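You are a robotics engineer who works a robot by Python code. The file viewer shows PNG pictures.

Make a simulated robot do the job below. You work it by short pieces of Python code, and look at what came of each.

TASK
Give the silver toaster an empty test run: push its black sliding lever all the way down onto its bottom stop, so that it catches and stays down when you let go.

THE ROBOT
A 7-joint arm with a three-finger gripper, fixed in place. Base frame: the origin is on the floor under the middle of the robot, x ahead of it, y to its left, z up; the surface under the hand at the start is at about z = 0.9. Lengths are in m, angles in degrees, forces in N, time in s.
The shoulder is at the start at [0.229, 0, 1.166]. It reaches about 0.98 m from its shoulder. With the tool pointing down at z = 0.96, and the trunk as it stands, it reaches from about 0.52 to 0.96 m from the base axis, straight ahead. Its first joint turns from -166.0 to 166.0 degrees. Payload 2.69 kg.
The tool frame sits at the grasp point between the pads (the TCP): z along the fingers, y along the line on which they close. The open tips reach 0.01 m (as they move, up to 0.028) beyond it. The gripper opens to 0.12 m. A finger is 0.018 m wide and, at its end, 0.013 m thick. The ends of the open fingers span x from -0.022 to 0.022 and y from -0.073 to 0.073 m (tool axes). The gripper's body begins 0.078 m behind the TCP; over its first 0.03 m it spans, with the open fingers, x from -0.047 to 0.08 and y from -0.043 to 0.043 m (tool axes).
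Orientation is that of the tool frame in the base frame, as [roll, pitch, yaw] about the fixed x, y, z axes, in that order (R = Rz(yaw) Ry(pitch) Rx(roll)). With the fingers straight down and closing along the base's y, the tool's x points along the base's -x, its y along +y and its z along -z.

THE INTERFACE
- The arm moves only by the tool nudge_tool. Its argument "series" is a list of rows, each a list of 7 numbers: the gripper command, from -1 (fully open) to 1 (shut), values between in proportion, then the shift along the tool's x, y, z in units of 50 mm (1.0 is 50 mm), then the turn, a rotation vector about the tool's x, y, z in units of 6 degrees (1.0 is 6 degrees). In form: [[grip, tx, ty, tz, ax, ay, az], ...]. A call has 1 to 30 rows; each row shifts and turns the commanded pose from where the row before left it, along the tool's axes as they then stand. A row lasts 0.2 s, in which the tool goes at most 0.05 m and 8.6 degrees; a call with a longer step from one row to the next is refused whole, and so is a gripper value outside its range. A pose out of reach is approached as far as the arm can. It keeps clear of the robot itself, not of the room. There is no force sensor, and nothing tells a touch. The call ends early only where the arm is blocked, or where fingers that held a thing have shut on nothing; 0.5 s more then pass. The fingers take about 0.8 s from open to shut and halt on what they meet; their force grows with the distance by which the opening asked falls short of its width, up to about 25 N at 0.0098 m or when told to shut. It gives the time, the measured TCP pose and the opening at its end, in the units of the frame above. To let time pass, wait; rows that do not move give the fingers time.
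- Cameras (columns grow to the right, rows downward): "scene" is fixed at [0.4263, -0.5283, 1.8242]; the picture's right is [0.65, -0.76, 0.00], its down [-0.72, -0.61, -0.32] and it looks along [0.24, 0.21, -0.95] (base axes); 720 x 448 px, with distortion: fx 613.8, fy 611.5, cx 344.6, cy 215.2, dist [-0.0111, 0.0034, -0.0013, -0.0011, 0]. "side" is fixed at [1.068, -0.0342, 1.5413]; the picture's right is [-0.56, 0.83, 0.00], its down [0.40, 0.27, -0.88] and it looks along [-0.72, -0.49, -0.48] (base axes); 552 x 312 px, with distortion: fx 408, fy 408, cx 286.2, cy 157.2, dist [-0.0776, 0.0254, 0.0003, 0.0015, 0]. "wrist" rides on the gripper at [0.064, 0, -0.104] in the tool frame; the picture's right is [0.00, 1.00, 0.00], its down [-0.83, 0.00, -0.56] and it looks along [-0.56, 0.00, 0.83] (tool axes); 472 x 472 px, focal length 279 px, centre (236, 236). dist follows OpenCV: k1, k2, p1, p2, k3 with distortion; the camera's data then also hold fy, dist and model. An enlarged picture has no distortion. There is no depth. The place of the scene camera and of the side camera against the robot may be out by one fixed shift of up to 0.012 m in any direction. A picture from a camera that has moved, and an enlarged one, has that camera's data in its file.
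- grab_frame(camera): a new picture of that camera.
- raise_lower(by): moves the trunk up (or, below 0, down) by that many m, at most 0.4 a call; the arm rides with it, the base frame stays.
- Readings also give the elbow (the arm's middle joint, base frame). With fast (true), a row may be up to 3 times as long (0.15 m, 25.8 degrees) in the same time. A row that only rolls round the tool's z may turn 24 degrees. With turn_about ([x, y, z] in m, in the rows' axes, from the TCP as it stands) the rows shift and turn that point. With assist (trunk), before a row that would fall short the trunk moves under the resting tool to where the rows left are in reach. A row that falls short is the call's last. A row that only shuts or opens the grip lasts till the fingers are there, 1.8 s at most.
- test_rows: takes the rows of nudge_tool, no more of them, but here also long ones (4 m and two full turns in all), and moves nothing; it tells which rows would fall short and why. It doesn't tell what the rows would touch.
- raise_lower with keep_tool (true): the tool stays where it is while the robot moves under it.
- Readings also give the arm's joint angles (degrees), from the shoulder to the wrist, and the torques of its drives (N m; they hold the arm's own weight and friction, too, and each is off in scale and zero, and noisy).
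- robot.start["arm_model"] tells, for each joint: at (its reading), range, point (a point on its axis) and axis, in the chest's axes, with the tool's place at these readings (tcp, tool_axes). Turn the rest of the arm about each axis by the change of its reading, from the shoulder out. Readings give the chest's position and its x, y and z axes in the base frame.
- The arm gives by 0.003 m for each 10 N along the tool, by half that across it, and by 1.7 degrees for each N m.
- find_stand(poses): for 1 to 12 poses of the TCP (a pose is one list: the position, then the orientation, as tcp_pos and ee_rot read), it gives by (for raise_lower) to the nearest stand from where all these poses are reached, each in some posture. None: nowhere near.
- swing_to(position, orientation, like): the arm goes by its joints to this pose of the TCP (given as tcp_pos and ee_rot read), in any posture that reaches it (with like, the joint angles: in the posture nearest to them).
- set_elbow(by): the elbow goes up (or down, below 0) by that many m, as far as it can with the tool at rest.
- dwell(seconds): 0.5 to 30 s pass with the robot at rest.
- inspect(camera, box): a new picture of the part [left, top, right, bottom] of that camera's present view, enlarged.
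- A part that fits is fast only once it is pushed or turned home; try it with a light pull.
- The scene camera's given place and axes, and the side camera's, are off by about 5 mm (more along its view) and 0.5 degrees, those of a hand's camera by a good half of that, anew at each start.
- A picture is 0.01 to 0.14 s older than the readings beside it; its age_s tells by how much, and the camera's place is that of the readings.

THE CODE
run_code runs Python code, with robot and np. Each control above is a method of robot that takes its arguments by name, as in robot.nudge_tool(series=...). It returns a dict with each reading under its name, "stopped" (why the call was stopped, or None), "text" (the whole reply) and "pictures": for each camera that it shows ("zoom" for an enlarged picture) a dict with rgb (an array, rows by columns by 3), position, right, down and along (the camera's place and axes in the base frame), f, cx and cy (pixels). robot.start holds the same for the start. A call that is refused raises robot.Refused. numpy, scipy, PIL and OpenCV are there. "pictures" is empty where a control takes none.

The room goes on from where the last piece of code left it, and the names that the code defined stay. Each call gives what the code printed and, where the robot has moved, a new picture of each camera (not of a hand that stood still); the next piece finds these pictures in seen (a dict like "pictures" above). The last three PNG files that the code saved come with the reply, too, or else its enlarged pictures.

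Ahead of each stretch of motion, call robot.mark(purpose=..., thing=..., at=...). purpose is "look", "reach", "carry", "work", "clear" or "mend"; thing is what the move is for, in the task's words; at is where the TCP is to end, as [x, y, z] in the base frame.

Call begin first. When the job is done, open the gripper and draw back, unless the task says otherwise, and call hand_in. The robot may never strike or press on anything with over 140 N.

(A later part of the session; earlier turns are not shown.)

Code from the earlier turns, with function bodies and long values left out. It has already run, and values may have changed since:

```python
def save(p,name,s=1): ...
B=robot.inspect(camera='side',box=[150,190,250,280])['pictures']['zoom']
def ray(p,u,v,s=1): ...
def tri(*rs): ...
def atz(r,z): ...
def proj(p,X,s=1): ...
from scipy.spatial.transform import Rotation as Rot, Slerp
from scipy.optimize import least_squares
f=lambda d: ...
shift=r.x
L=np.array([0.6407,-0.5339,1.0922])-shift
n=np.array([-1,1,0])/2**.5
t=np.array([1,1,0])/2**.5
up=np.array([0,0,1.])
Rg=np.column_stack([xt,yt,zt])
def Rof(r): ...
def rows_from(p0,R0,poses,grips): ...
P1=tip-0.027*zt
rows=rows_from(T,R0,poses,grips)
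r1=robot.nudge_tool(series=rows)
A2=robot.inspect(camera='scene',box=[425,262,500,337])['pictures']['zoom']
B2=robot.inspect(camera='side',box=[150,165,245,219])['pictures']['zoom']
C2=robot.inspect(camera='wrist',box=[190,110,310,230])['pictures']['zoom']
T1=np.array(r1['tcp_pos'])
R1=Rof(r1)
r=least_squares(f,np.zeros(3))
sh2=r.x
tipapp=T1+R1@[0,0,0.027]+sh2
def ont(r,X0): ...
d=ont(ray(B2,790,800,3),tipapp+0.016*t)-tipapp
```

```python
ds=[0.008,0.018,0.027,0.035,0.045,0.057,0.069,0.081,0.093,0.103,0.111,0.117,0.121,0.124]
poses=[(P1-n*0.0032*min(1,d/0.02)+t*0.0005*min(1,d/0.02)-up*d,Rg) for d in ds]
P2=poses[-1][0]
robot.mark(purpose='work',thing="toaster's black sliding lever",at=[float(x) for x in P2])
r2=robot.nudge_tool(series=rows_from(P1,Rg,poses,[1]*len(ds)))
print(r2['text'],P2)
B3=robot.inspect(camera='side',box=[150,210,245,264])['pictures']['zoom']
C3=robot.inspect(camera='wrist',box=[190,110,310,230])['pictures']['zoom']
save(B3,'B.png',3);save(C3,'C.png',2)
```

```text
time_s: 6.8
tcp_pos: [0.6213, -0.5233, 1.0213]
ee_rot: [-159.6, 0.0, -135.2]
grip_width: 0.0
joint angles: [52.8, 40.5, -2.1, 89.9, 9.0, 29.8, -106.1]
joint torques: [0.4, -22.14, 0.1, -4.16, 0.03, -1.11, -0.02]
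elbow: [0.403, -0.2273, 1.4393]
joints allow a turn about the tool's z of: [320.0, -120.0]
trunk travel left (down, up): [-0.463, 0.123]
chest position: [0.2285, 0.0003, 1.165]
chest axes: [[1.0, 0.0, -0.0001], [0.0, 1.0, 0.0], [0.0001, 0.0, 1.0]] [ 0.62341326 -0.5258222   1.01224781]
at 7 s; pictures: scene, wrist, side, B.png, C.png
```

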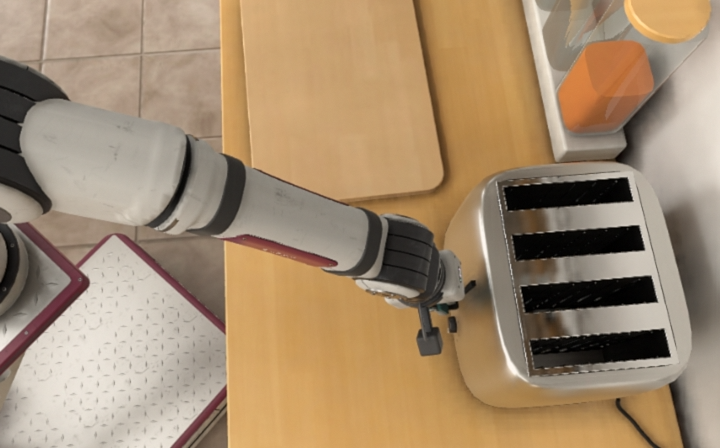

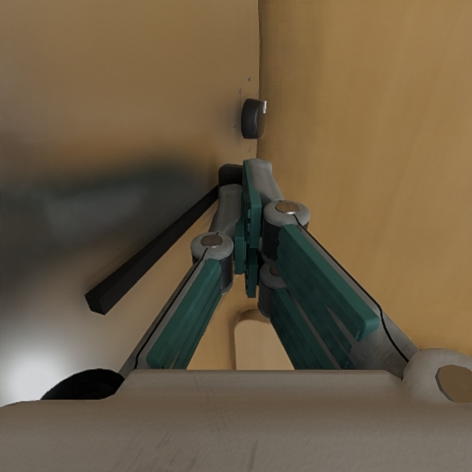

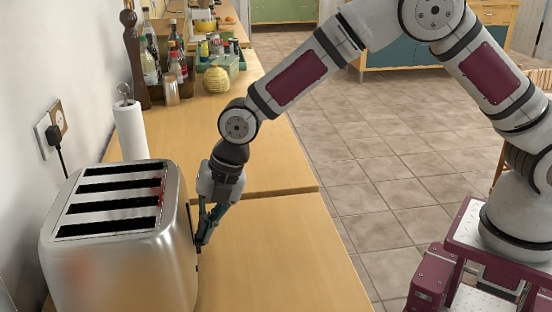

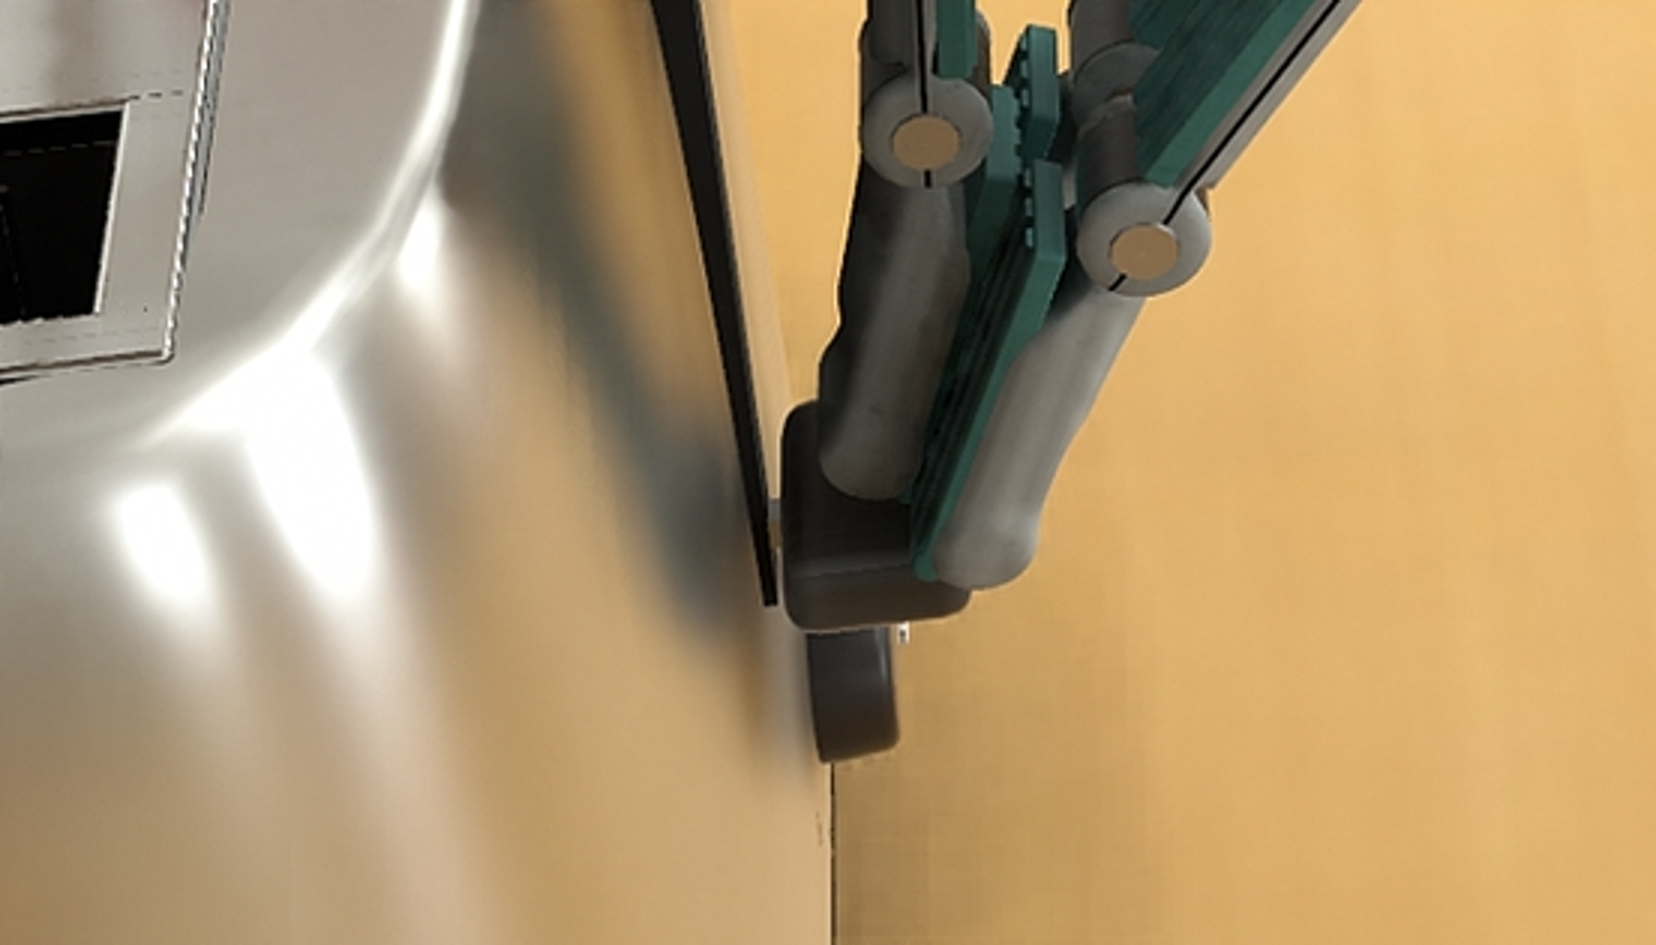

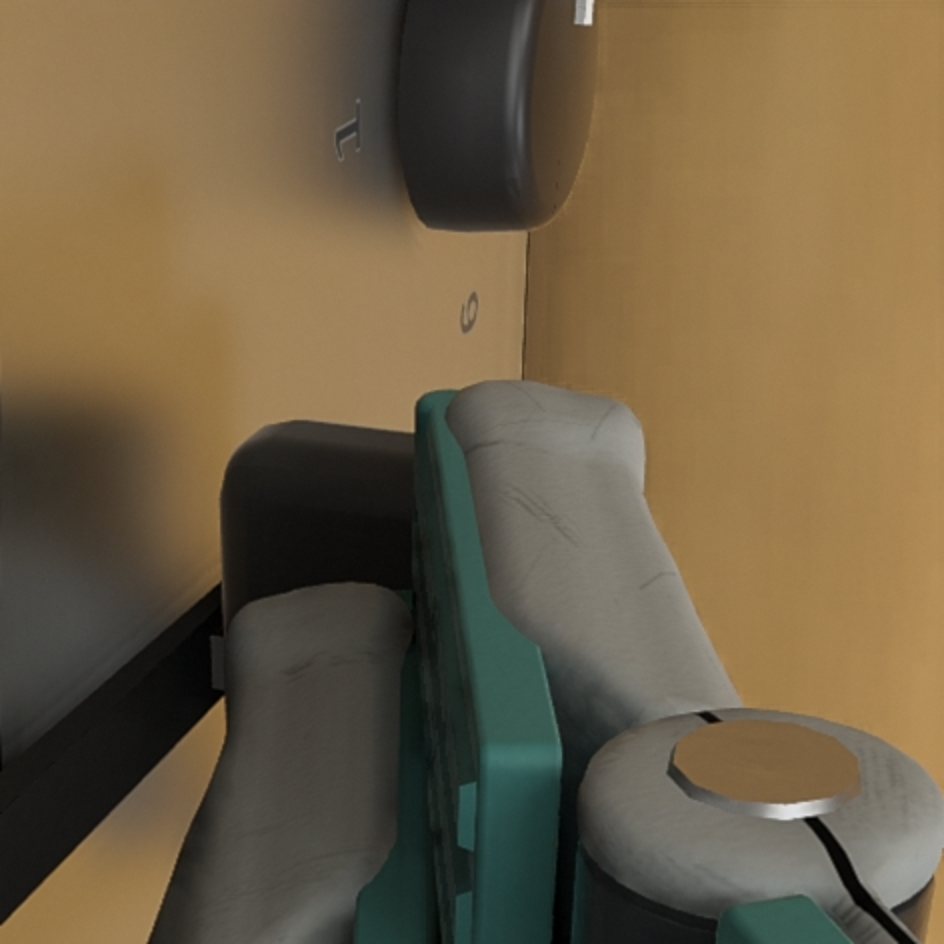

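```python
for nm,p,u,off in [('lever near top now',B3,(860,569),0.016),('lever near top before',B2,(790,738),0.016),('lever near bottom now',B3,(870,625),0.016),('lever near bottom before',B2,(790,800),0.016),('stem far top before',B2,(685,673),-0.002),('stem near bottom before',B2,(685,724),0.003),('slot top far',B2,(676,655),-0.003),('slot top near',B2,(676,691),0.004),('stem far top now',B3,(775,497),-0.002),('stem near bottom now',B3,(776,548),0.003),('slot bottom near',B3,(776,605),0.004)]:
    d=ont(ray(p,*u,3),tipapp+off*t)-tipapp;print(nm,round(d@n,4),round(d[2],4))
am=robot.start['arm_model']
def fk(q):
    pts=np.array(am['point']);ax=np.array(am['axis']);tcp=np.array(am['tcp']);ta=np.array(am['tool_axes'])
    for i in range(7):
        R=Rot.from_rotvec(ax[i]*np.radians(q[i]-am['at'][i])).as_matrix();o=pts[i].copy()
        pts[i+1:]=(pts[i+1:]-o)@R.T+o;ax[i+1:]=ax[i+1:]@R.T;tcp=R@(tcp-o)+o;ta=ta@R.T
    return pts,ax,tcp,ta
for r_ in (robot.start,r1,r2):
    pts,ax,tcp,ta=fk(r_['joint angles'])
    tp=tcp+0.027*ta[2]
    J=np.array([np.cross(ax[i],tp-pts[i]) for i in range(7)])
    print(tcp.round(4),r_['joint torques']);print((J@np.column_stack([n,t,up])).T.round(3))
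    print('elbow arm',np.cross(ax[1],pts[3]-pts[1])[2].round(3),'wrist arm',np.cross(ax[3],pts[5]-pts[3])[2].round(3))
E=robot.inspect(camera='scene',box=[420,160,710,400])['pictures']['zoom'];save(E,'E.png',2)
```

```text
lever near top now -0.009 -0.1203
lever near top before -0.0072 -0.0347
lever near bottom now -0.0088 -0.1287
lever near bottom before -0.0081 -0.0428
stem far top before -0.019 -0.0371
stem near bottom before -0.0193 -0.0404
slot top far -0.0198 -0.0352
slot top near -0.0196 -0.0352
stem far top now -0.0191 -0.123
stem near bottom now -0.0193 -0.1265
slot bottom near -0.0201 -0.1341
[ 0.3194 -0.2038  0.0798] [0.25, -15.45, -0.07, -7.21, 0.05, 0.09, -0.03]
[[-0.082 -0.048  0.082  0.333  0.054  0.256 -0.   ]
 [-0.37   0.017  0.37  -0.074  0.242 -0.057  0.   ]
 [-0.    -0.377  0.    -0.341  0.    -0.     0.   ]]
elbow arm -0.038 wrist arm -0.341
[ 0.3906 -0.5217 -0.0239] [0.09, -32.16, -0.53, -7.32, 0.06, -0.57, -0.01]
[[ 0.092  0.05  -0.081  0.358 -0.043  0.239 -0.   ]
 [-0.655  0.006  0.581  0.046  0.179  0.065  0.   ]
 [-0.    -0.661 -0.011 -0.419  0.016 -0.088  0.   ]]
elbow arm -0.242 wrist arm -0.33
[ 0.3925 -0.5234 -0.1418] [0.4, -22.14, 0.1, -4.16, 0.03, -1.11, -0.02]
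[[ 0.092  0.167 -0.085  0.437 -0.034  0.236 -0.   ]
 [-0.657  0.023  0.609  0.063  0.125  0.073  0.   ]
 [-0.    -0.664 -0.001 -0.38   0.012 -0.088  0.   ]]
elbow arm -0.284 wrist arm -0.29
at 7 s; pictures: E.png
```

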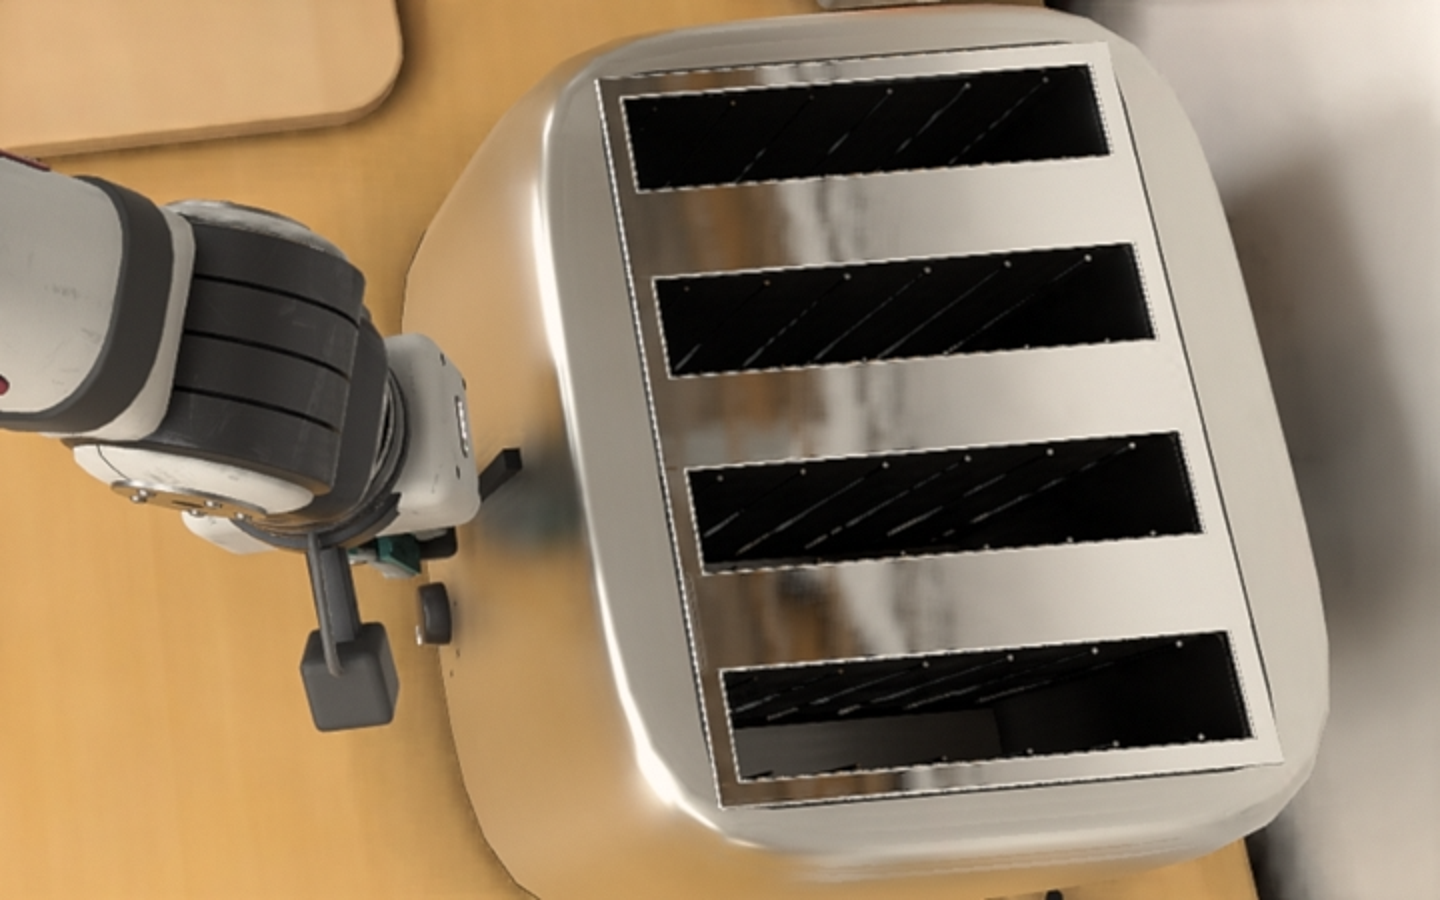

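```python
poses=[(P2-up*d,Rg) for d in (0.002,0.004,0.006)]
P3=poses[-1][0]
robot.mark(purpose='work',thing="toaster's black sliding lever",at=[float(x) for x in P3])
r3=robot.nudge_tool(series=rows_from(P2,Rg,poses,[1]*3))
print(r3['text'],P3)
B4=robot.inspect(camera='side',box=[150,210,245,264])['pictures']['zoom']
C4=robot.inspect(camera='wrist',box=[190,110,310,230])['pictures']['zoom']
save(B4,'B.png',3);save(C4,'C.png',2)
```

```text
time_s: 7.6
tcp_pos: [0.6209, -0.5229, 1.0211]
ee_rot: [-159.5, -0.1, -135.3]
grip_width: 0.0
joint angles: [52.8, 40.5, -2.1, 90.0, 9.0, 29.5, -106.0]
joint torques: [-0.75, -12.18, 1.04, -2.5, 0.12, -0.92, -0.01]
elbow: [0.401, -0.225, 1.4389]
joints allow a turn about the tool's z of: [320.0, -120.0]
trunk travel left (down, up): [-0.463, 0.123]
chest position: [0.228, 0.0008, 1.1651]
chest axes: [[1.0, 0.0, 0.0004], [0.0, 1.0, -0.0004], [-0.0004, 0.0004, 1.0]] [ 0.62341326 -0.5258222   1.00624781]
at 8 s; pictures: scene, wrist, side, B.png, C.png
```

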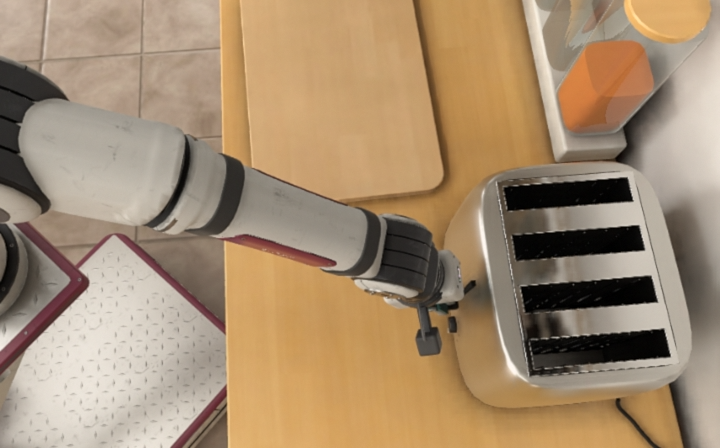

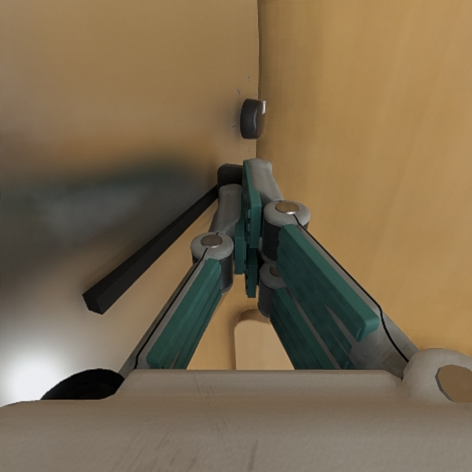

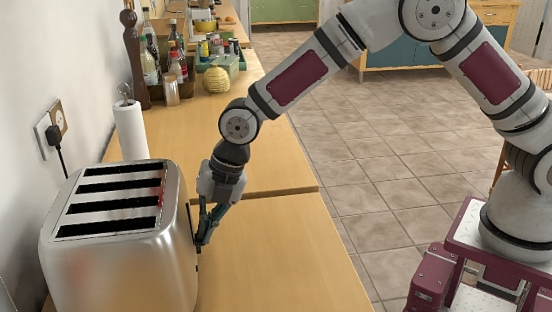

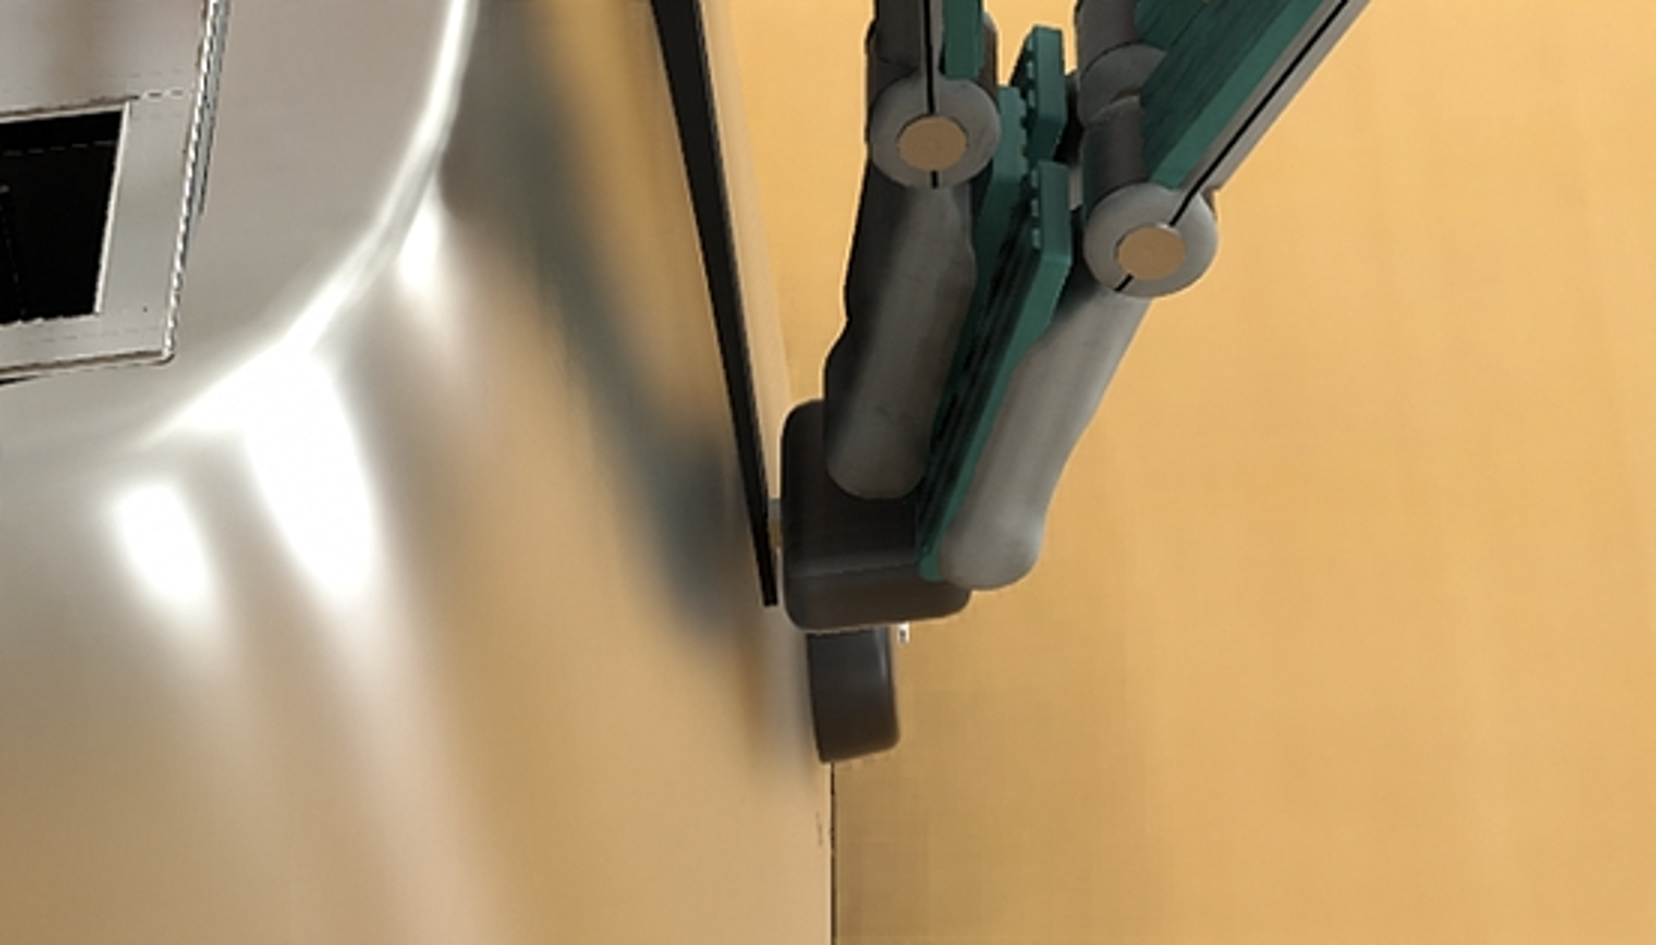

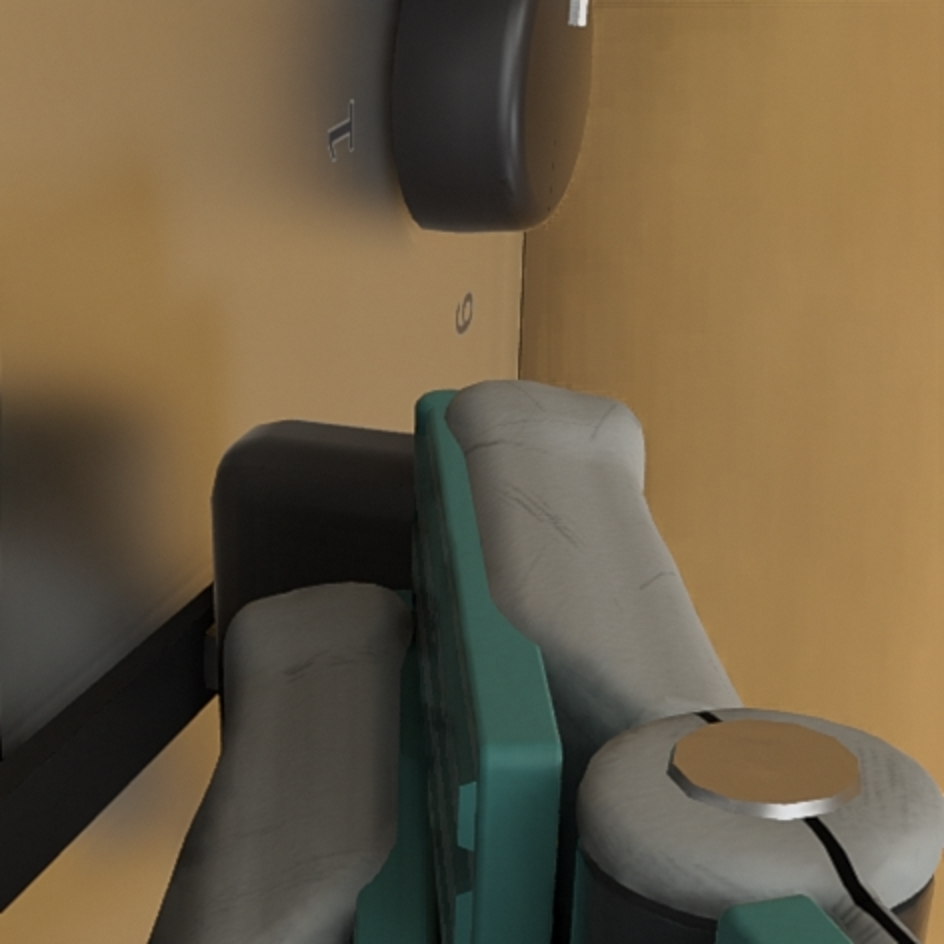

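```python
path=[(0.001,0.008),(0.005,0.020),(0.016,0.036),(0.034,0.054),(0.057,0.072),(0.081,0.088),(0.102,0.101),(0.118,0.110),(0.127,0.115),(0.130,0.117)]
grips=[1,1,1,0.8,0.35,-0.1,-0.55,-1,-1,-1]
poses=[(P3+n*a+up*b,Rg) for a,b in path]
P4=poses[-1][0]
robot.mark(purpose='clear',thing="toaster's black sliding lever",at=[float(x) for x in P4])
r4=robot.nudge_tool(series=rows_from(P3,Rg,poses,grips))
print(r4['text'])
B5=robot.inspect(camera='side',box=[150,210,245,264])['pictures']['zoom']
save(B5,'B.png',3)
```

```text
time_s: 10.5
tcp_pos: [0.5306, -0.4324, 1.1237]
ee_rot: [-160.2, -0.1, -135.0]
grip_width: 0.1199
joint angles: [55.5, 16.8, -1.6, 111.1, 8.2, 33.0, -108.0]
joint torques: [0.06, -23.77, 0.03, -6.88, 0.08, -0.61, -0.01]
elbow: [0.314, -0.1261, 1.5289]
joints allow a turn about the tool's z of: [330.0, -120.0]
trunk travel left (down, up): [-0.463, 0.123]
chest position: [0.2294, -0.001, 1.1644]
chest axes: [[1.0, 0.0, -0.0006], [0.0, 1.0, 0.0005], [0.0006, -0.0005, 1.0]]
at 11 s; pictures: scene, wrist, side, B.png
```

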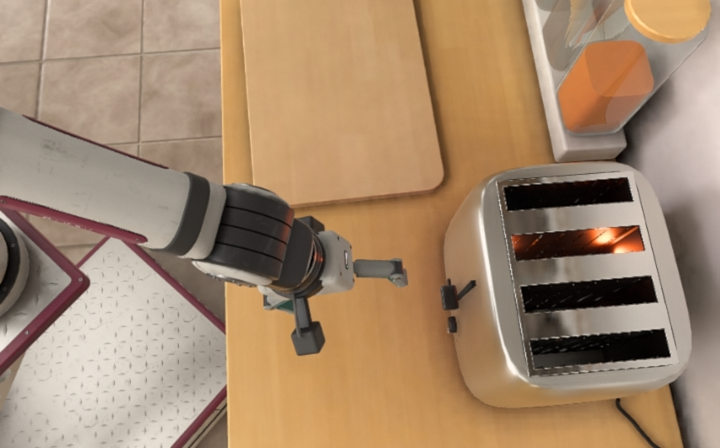

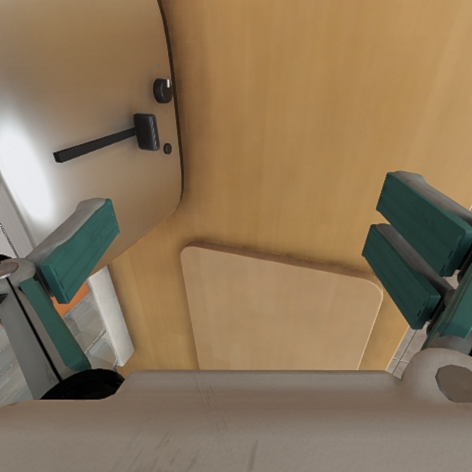

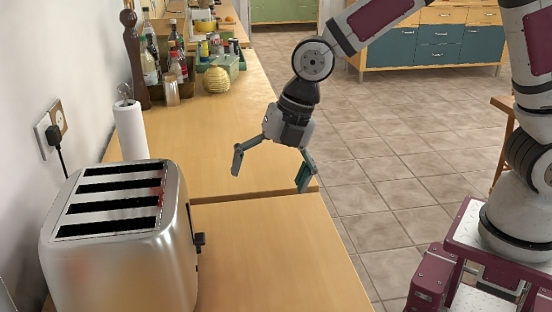

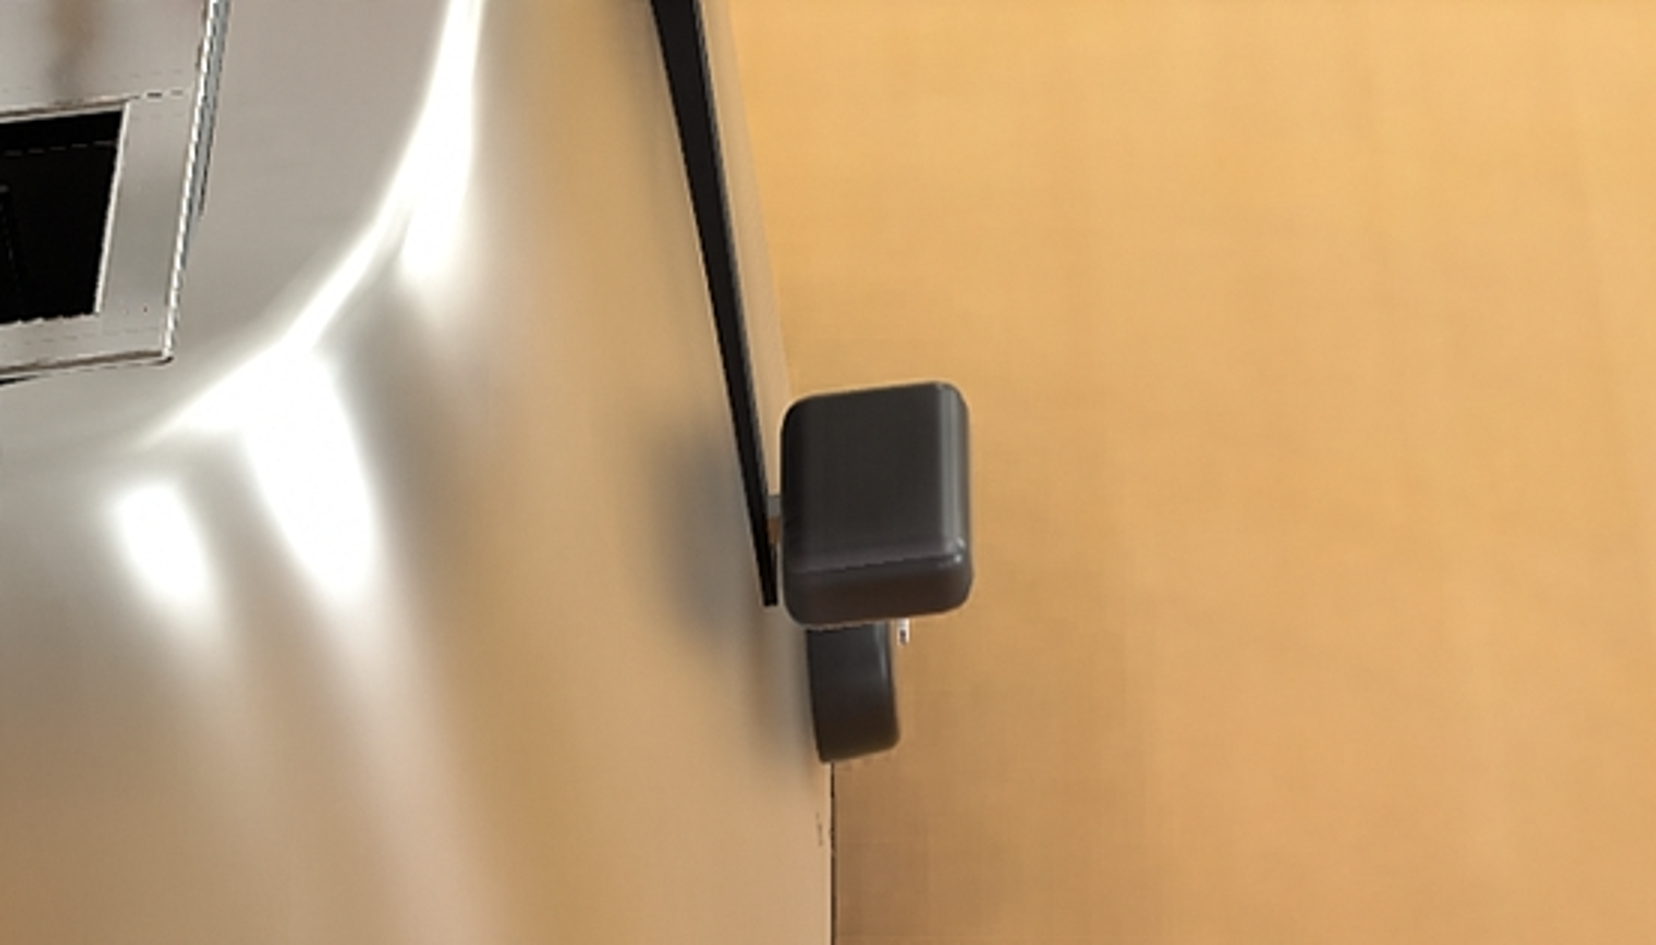

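Request:
hand_in()

```text
Handed in.
```

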